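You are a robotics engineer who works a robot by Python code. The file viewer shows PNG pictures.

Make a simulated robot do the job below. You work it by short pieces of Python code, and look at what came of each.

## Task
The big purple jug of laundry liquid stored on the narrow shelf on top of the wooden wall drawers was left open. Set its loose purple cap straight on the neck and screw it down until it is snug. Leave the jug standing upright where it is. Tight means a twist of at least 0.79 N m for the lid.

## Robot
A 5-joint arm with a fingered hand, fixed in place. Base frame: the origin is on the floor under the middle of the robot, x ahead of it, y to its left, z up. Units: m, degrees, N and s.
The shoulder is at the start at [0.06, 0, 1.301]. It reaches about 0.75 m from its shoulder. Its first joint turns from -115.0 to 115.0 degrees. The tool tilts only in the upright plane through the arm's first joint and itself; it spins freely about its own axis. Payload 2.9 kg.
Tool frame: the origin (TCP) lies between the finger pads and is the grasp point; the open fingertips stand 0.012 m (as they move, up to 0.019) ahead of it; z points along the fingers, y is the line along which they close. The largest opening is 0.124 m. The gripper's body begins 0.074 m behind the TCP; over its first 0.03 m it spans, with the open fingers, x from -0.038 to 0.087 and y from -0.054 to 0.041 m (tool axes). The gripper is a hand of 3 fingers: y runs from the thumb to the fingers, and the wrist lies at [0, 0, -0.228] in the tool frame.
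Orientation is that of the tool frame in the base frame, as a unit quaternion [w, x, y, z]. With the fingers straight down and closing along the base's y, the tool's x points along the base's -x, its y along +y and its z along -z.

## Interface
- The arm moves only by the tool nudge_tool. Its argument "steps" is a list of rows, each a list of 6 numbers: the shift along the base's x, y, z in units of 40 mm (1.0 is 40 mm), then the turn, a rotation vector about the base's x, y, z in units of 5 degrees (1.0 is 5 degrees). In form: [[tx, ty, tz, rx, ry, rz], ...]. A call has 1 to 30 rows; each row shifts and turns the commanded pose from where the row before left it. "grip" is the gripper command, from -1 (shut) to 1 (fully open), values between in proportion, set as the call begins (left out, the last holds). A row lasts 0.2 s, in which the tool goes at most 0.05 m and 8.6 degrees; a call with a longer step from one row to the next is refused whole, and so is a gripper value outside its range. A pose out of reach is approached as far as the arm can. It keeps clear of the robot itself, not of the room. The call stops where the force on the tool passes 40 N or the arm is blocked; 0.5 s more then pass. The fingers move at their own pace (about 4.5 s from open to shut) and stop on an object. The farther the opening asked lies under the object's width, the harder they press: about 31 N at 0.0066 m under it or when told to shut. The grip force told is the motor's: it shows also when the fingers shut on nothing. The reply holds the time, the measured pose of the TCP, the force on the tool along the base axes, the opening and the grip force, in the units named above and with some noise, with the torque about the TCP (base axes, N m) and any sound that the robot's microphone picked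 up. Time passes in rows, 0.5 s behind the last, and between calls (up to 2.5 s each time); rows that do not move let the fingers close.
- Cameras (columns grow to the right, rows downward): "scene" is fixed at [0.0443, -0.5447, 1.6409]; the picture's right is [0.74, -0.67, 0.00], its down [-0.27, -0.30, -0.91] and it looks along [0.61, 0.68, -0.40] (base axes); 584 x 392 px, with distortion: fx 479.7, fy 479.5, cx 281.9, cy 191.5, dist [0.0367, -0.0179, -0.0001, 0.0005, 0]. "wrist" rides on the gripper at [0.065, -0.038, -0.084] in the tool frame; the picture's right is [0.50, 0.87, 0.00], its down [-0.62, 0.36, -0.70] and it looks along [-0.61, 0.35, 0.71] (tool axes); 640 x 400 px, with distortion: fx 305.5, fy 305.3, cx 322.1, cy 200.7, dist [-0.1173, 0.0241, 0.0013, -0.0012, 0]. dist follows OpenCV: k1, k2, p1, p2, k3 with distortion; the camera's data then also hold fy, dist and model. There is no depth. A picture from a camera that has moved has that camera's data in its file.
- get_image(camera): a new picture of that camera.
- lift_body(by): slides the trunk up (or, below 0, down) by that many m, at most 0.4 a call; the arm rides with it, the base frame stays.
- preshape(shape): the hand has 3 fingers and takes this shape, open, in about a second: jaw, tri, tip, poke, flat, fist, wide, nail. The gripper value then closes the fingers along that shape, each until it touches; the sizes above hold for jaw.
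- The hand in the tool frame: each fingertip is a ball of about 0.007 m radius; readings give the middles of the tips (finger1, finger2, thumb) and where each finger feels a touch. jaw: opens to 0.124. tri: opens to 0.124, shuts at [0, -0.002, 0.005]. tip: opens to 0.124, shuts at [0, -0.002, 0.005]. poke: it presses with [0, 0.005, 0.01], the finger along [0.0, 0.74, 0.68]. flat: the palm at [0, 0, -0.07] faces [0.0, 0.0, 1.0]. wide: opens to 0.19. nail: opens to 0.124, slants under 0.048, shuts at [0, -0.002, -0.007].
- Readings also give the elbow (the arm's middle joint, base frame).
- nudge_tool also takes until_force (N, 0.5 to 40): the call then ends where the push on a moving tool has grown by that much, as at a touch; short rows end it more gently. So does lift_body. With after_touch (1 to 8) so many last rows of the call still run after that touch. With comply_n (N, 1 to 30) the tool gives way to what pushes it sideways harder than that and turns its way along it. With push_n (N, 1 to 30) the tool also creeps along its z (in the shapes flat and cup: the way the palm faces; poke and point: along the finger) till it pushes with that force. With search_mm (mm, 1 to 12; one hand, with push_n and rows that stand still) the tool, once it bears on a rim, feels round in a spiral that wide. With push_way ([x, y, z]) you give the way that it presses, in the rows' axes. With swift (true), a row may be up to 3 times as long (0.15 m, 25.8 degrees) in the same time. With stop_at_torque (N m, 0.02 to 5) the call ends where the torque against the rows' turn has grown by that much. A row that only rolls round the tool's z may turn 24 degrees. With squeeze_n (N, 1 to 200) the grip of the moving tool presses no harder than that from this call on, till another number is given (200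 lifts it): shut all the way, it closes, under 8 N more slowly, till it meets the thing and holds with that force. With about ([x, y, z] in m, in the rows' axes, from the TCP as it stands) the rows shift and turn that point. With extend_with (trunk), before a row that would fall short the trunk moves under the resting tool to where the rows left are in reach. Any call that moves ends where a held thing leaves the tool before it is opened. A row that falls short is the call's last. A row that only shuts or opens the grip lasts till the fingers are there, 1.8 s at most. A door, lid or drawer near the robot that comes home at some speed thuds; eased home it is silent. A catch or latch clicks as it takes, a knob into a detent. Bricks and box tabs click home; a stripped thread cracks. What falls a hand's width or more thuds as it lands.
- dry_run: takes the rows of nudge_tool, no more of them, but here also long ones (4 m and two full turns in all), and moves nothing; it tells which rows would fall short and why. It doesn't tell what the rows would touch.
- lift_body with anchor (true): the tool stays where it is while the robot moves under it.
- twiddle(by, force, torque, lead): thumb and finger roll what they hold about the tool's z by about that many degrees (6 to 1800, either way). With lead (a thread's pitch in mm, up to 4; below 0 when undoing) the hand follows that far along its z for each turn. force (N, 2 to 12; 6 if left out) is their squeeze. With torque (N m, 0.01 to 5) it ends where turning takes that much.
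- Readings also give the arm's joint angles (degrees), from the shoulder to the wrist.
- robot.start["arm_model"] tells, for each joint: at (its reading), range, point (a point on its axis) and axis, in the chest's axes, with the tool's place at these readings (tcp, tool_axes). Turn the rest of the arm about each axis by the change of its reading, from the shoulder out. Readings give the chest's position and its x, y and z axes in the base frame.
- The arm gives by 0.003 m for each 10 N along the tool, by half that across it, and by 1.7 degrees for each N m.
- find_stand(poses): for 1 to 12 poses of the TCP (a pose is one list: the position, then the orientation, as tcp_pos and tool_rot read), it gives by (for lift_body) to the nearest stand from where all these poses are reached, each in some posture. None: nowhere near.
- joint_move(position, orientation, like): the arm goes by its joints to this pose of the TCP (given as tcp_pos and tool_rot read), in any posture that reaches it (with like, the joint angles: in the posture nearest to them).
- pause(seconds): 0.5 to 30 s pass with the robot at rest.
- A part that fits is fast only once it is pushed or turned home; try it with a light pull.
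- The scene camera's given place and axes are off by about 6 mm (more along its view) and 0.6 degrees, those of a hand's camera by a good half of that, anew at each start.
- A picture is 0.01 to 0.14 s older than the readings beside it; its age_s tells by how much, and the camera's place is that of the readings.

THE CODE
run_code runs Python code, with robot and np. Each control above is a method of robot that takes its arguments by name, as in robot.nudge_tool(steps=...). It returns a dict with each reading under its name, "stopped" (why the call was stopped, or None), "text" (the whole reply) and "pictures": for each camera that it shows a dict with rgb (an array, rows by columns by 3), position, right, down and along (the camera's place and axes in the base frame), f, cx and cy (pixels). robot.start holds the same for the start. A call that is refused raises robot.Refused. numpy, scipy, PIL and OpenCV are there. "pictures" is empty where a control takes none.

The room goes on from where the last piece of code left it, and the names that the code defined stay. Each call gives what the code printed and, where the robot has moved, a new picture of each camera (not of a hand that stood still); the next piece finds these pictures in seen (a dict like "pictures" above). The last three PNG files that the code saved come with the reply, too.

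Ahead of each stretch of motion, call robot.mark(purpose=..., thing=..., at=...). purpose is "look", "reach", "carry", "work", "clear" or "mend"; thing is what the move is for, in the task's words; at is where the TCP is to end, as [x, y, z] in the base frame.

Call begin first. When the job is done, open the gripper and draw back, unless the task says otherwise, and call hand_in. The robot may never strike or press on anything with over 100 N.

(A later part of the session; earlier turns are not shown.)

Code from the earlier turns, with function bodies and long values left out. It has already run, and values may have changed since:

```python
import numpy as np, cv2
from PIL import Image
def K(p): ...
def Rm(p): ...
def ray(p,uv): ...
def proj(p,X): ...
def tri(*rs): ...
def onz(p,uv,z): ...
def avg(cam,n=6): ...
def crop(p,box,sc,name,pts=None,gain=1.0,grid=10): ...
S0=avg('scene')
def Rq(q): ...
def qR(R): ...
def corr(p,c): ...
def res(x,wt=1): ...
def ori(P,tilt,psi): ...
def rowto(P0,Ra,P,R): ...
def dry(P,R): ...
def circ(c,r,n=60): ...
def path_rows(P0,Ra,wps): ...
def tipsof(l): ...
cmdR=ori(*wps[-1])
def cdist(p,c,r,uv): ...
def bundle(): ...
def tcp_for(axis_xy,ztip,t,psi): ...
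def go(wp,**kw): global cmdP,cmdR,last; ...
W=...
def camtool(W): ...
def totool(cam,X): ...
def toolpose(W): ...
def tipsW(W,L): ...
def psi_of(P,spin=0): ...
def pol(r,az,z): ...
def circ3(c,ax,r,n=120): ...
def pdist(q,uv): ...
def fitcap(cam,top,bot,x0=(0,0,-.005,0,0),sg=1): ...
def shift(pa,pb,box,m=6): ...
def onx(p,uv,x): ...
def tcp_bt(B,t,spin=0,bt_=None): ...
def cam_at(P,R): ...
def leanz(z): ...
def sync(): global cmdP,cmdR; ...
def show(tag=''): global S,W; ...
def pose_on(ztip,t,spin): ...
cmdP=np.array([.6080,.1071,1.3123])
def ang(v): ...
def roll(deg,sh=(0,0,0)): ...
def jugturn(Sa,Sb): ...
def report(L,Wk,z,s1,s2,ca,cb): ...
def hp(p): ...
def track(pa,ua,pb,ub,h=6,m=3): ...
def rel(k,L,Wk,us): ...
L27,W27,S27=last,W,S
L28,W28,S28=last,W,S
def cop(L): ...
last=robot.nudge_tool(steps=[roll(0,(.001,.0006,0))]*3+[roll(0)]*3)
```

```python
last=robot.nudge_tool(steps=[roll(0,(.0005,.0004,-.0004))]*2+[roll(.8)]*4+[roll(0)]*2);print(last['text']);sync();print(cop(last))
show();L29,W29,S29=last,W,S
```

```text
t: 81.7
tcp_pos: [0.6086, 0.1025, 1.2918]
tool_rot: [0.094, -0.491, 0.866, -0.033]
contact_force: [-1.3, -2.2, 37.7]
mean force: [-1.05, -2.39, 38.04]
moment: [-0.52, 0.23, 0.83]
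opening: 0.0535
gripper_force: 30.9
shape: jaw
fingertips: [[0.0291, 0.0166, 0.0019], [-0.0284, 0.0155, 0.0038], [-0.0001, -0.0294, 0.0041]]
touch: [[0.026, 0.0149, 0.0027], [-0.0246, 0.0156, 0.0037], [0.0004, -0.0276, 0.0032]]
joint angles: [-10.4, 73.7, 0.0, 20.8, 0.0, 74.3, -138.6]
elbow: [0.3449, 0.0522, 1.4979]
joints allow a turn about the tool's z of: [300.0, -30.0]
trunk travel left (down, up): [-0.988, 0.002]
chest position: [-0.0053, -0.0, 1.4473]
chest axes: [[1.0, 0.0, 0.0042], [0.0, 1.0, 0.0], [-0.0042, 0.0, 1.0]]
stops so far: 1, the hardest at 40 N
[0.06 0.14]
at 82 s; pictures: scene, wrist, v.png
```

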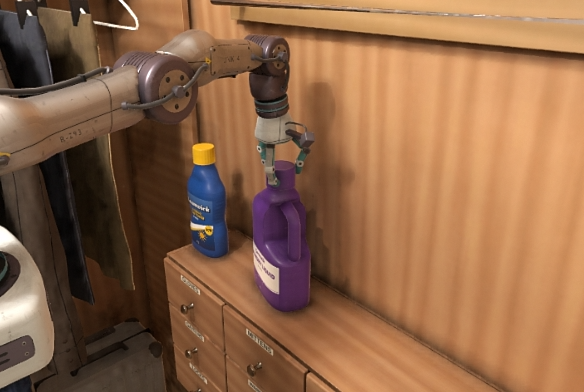

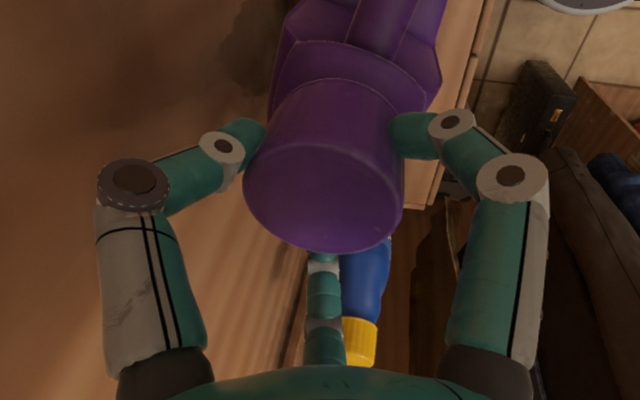

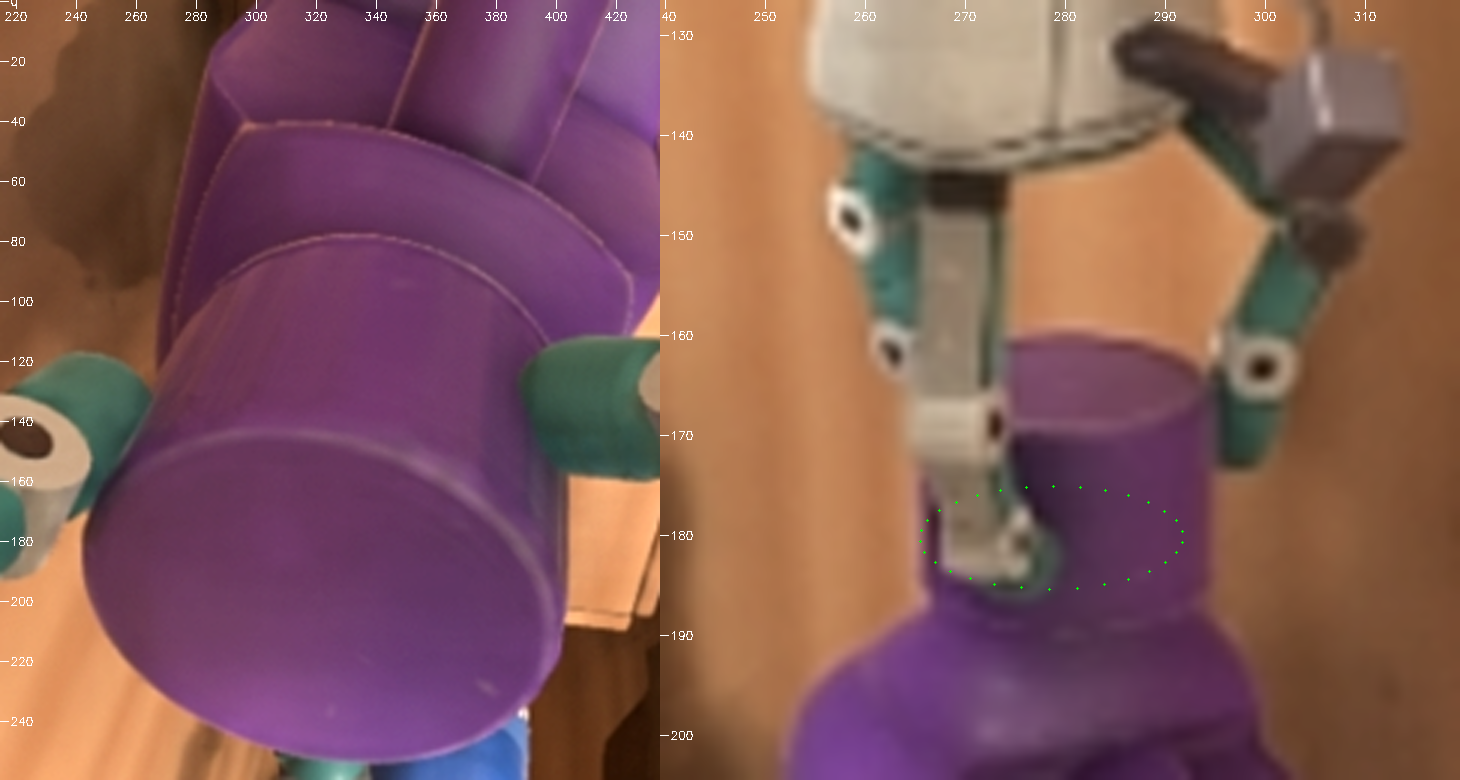

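```python
rel('28',L28,W28,[(374.5,228.3),(323,236),(297.5,41.5),(424.7,95)])
rel('29',L29,W29,[(376.5,228.3),(324.7,236.3),(296.3,41),(425.3,92)])
a=crop(S0,(235,150,325,320),5,None,gain=1.2);b=crop(S28,(235,150,325,320),5,None,gain=1.2);c=crop(S29,(235,150,325,320),5,None,gain=1.2)
Image.fromarray(np.hstack([a,b,c])).save('b.png')
```

```text
28 cap 207.9 cap+j7 56.0 jug -16.8 rel 224.7 Mz 0.57 [0.98, 0.88, 0.92, 0.89]
29 cap 205.5 cap+j7 56.5 jug -18.8 rel 224.3 Mz 0.83 [0.95, 0.93, 0.96, 0.81]
at 82 s; pictures: b.png
```

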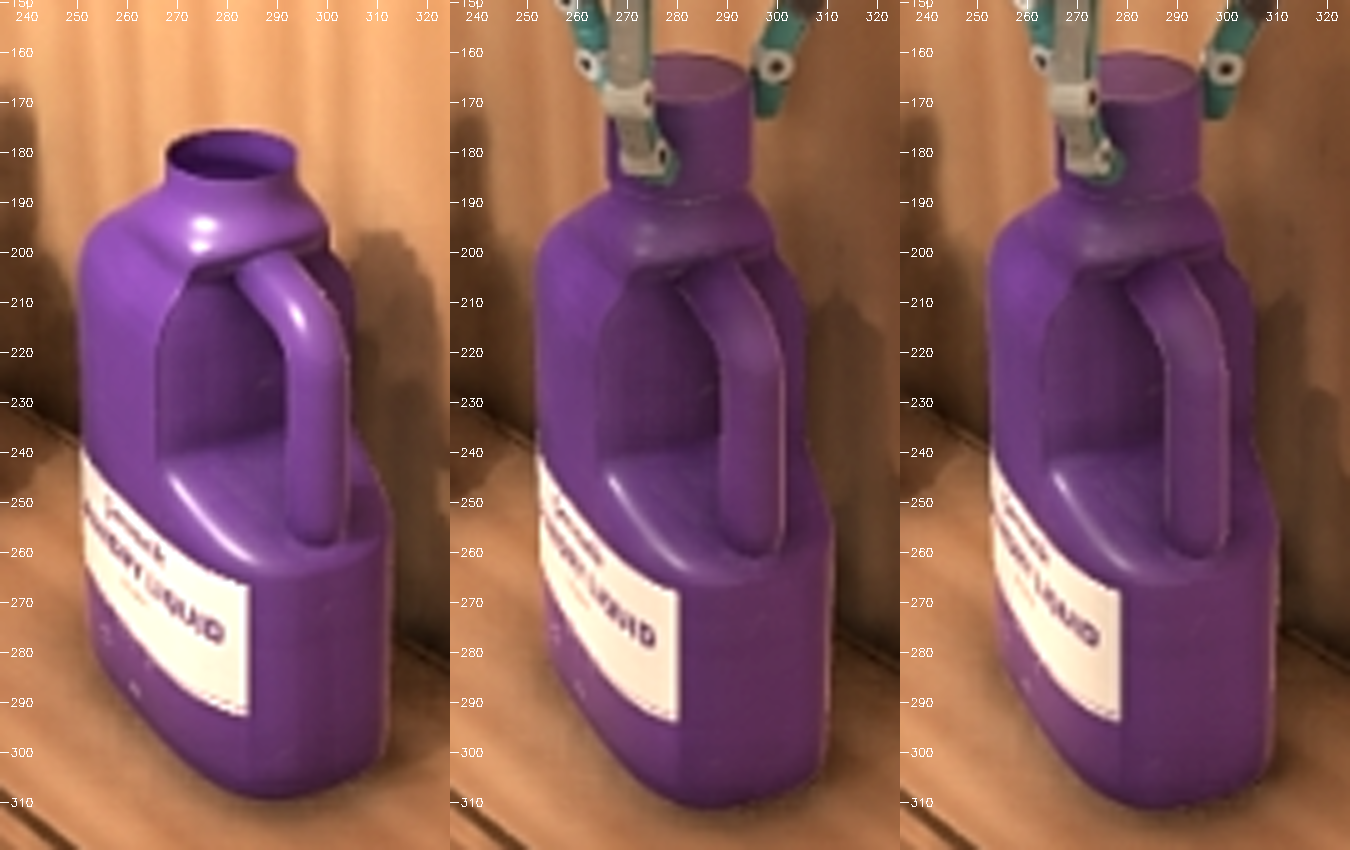

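```python
robot.mark(purpose='clear',thing='purple cap',at=[.47,.075,1.40])
last=robot.nudge_tool(steps=[roll(-.7,(-.0009,-.0002,0))]*4+[roll(0)]*2,push_n=1,push_way=[0,0,-1]);print(last['text']);sync();print(cop(last))
```

```text
t: 83.1
tcp_pos: [0.61, 0.1039, 1.2933]
tool_rot: [0.089, -0.499, 0.862, -0.031]
contact_force: [-3.1, -2.0, 1.9]
mean force: [-2.55, -2.12, 2.31]
moment: [-0.2, 0.23, -0.01]
opening: 0.053
gripper_force: 30.7
shape: jaw
fingertips: [[0.0291, 0.0167, 0.0028], [-0.0284, 0.0155, 0.0038], [-0.0001, -0.0294, 0.0041]]
touch: [[0.0267, 0.0152, 0.0033], [-0.0245, 0.0148, 0.0036], [-0.0004, -0.0255, 0.0038]]
joint angles: [-10.6, 70.2, 0.0, 27.3, 0.0, 71.6, -139.5]
elbow: [0.3406, 0.0515, 1.5136]
joints allow a turn about the tool's z of: [310.0, -30.0]
trunk travel left (down, up): [-0.988, 0.002]
chest position: [0.0012, 0.0005, 1.4465]
chest axes: [[1.0, 0.0, -0.0003], [0.0, 1.0, -0.0008], [0.0003, 0.0008, 1.0]]
stops so far: 1, the hardest at 40 N
[0.47 0.38]
at 83 s; pictures: scene, wrist
```

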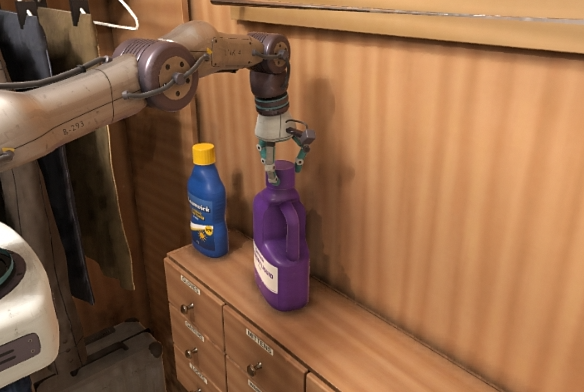

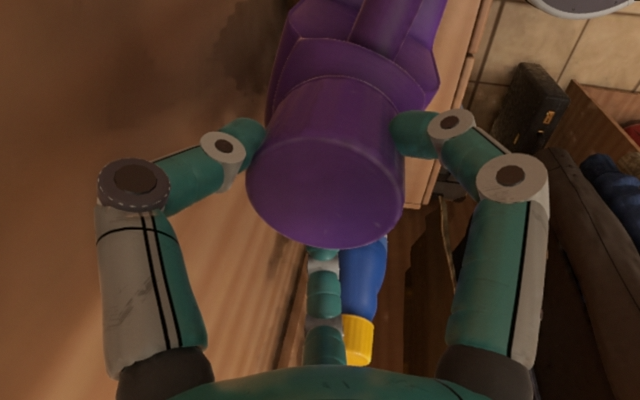

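```python
sp=19.7;Pa=cmdP.copy();t0=np.degrees(np.arccos(-cmdR.apply([0,0,1])[2]))
pts=[(Pa+[-.001,-.0005,0],t0),(Pa+[-.0015,-.001,0],t0),(Pa+[-.0015,-.001,0],t0),(Pa+[-.0015,-.001,.001],t0),
     (Pa+[-.002,-.001,.006],t0+.6),(Pa+[-.002,-.001,.016],t0+1.8),(Pa+[-.003,-.001,.029],t0+3.4),(Pa+[-.005,-.0015,.043],16),
     (Pa+[-.014,-.003,.057],16.5),(Pa+[-.032,-.007,.070],16),(Pa+[-.057,-.012,.082],15),(Pa+[-.085,-.017,.092],14),(Pa+[-.112,-.023,.100],13),(Pa+[-.131,-.027,.105],12.3),(np.array([.47,.075,1.40]),12)]
wp=[(P,t,psi_of(P,sp)) for P,t in pts]
rows=path_rows(cmdP,ori(Pa,t0,psi_of(Pa,sp)),wp)
d=robot.dry_run(steps=rows)['text'];print(d)
if d.startswith('every'):
    last=robot.nudge_tool(steps=rows,grip=.085/.124*2-1);print(last['text']);sync()
    Sf=avg('scene');Wf=avg('wrist')
    a=crop(S0,(180,135,330,325),4,None,gain=1.2,grid=20);b=crop(Sf,(180,135,330,325),4,None,gain=1.2,grid=20)
    Image.fromarray(np.hstack([a,b])).save('b.png')
    crop(Sf,(252,148,308,200),16,'c.png',gain=1.3,grid=5)
    print('blue bottle',shift(S0,Sf,(192,205,226,255)))
```

```text
every row is in reach
fingertips at the last pose, as now bent (base frame): [[0.445, 0.061, 1.39], [0.474, 0.11, 1.397], [0.499, 0.063, 1.401]]
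t: 87.1
tcp_pos: [0.4731, 0.0796, 1.3986]
tool_rot: [0.103, -0.495, 0.862, -0.036]
contact_force: [0.1, 0.5, -0.4]
moment: [-0.02, -0.03, 0.0]
opening: 0.0853
gripper_force: 0.0
shape: jaw
fingertips: [[0.0428, 0.0249, 0.0048], [-0.0428, 0.0244, 0.0051], [0.0007, -0.05, 0.0054]]
joint angles: [-10.6, 25.2, 0.0, 92.7, 0.0, 49.6, -139.2]
elbow: [0.2127, 0.0289, 1.7]
joints allow a turn about the tool's z of: [310.0, -30.0]
trunk travel left (down, up): [-0.988, 0.002]
chest position: [-0.0001, 0.002, 1.447]
chest axes: [[1.0, 0.0, -0.0005], [0.0, 1.0, -0.0014], [0.0005, 0.0014, 1.0]]
stops so far: 1, the hardest at 40 N
blue bottle (array([0., 0.]), 0.997)
at 87 s; pictures: scene, wrist, b.png, c.png
```

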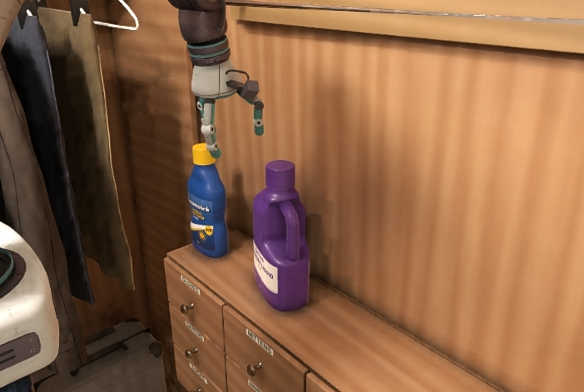

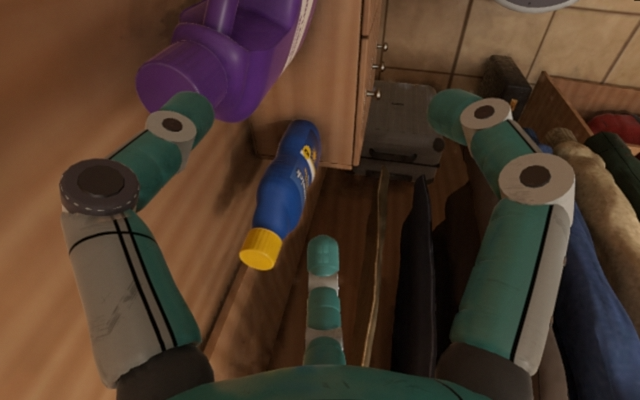

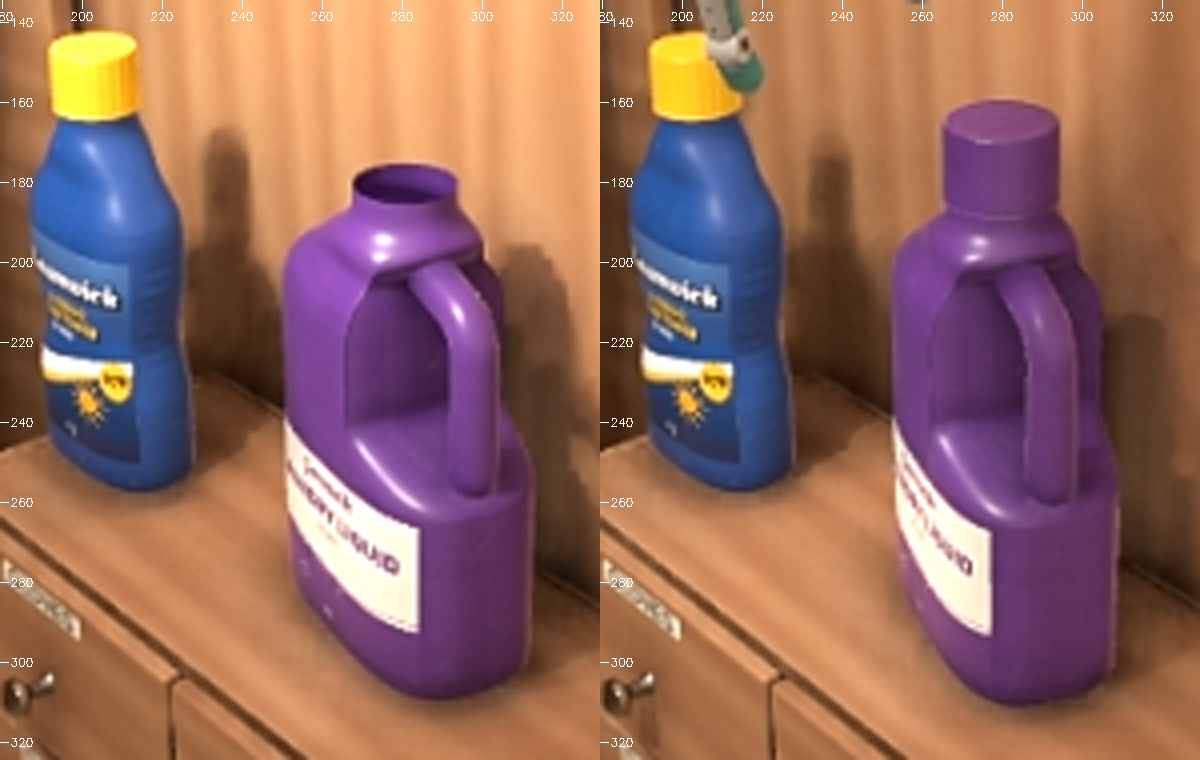

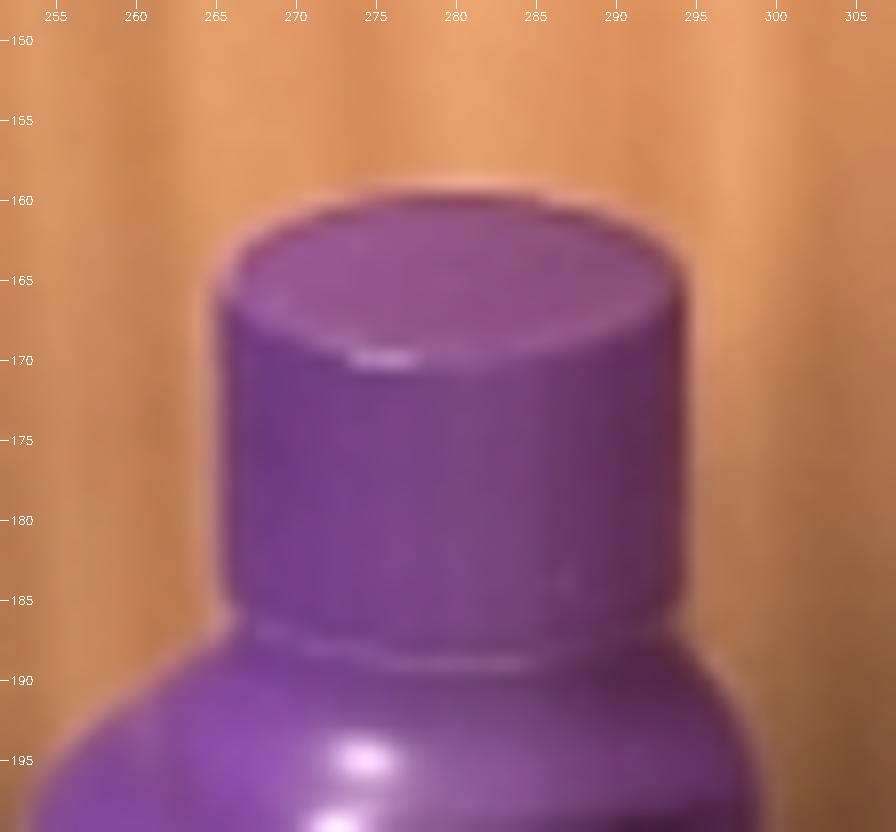

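Request:
hand_in()

```text
Handed in.
```

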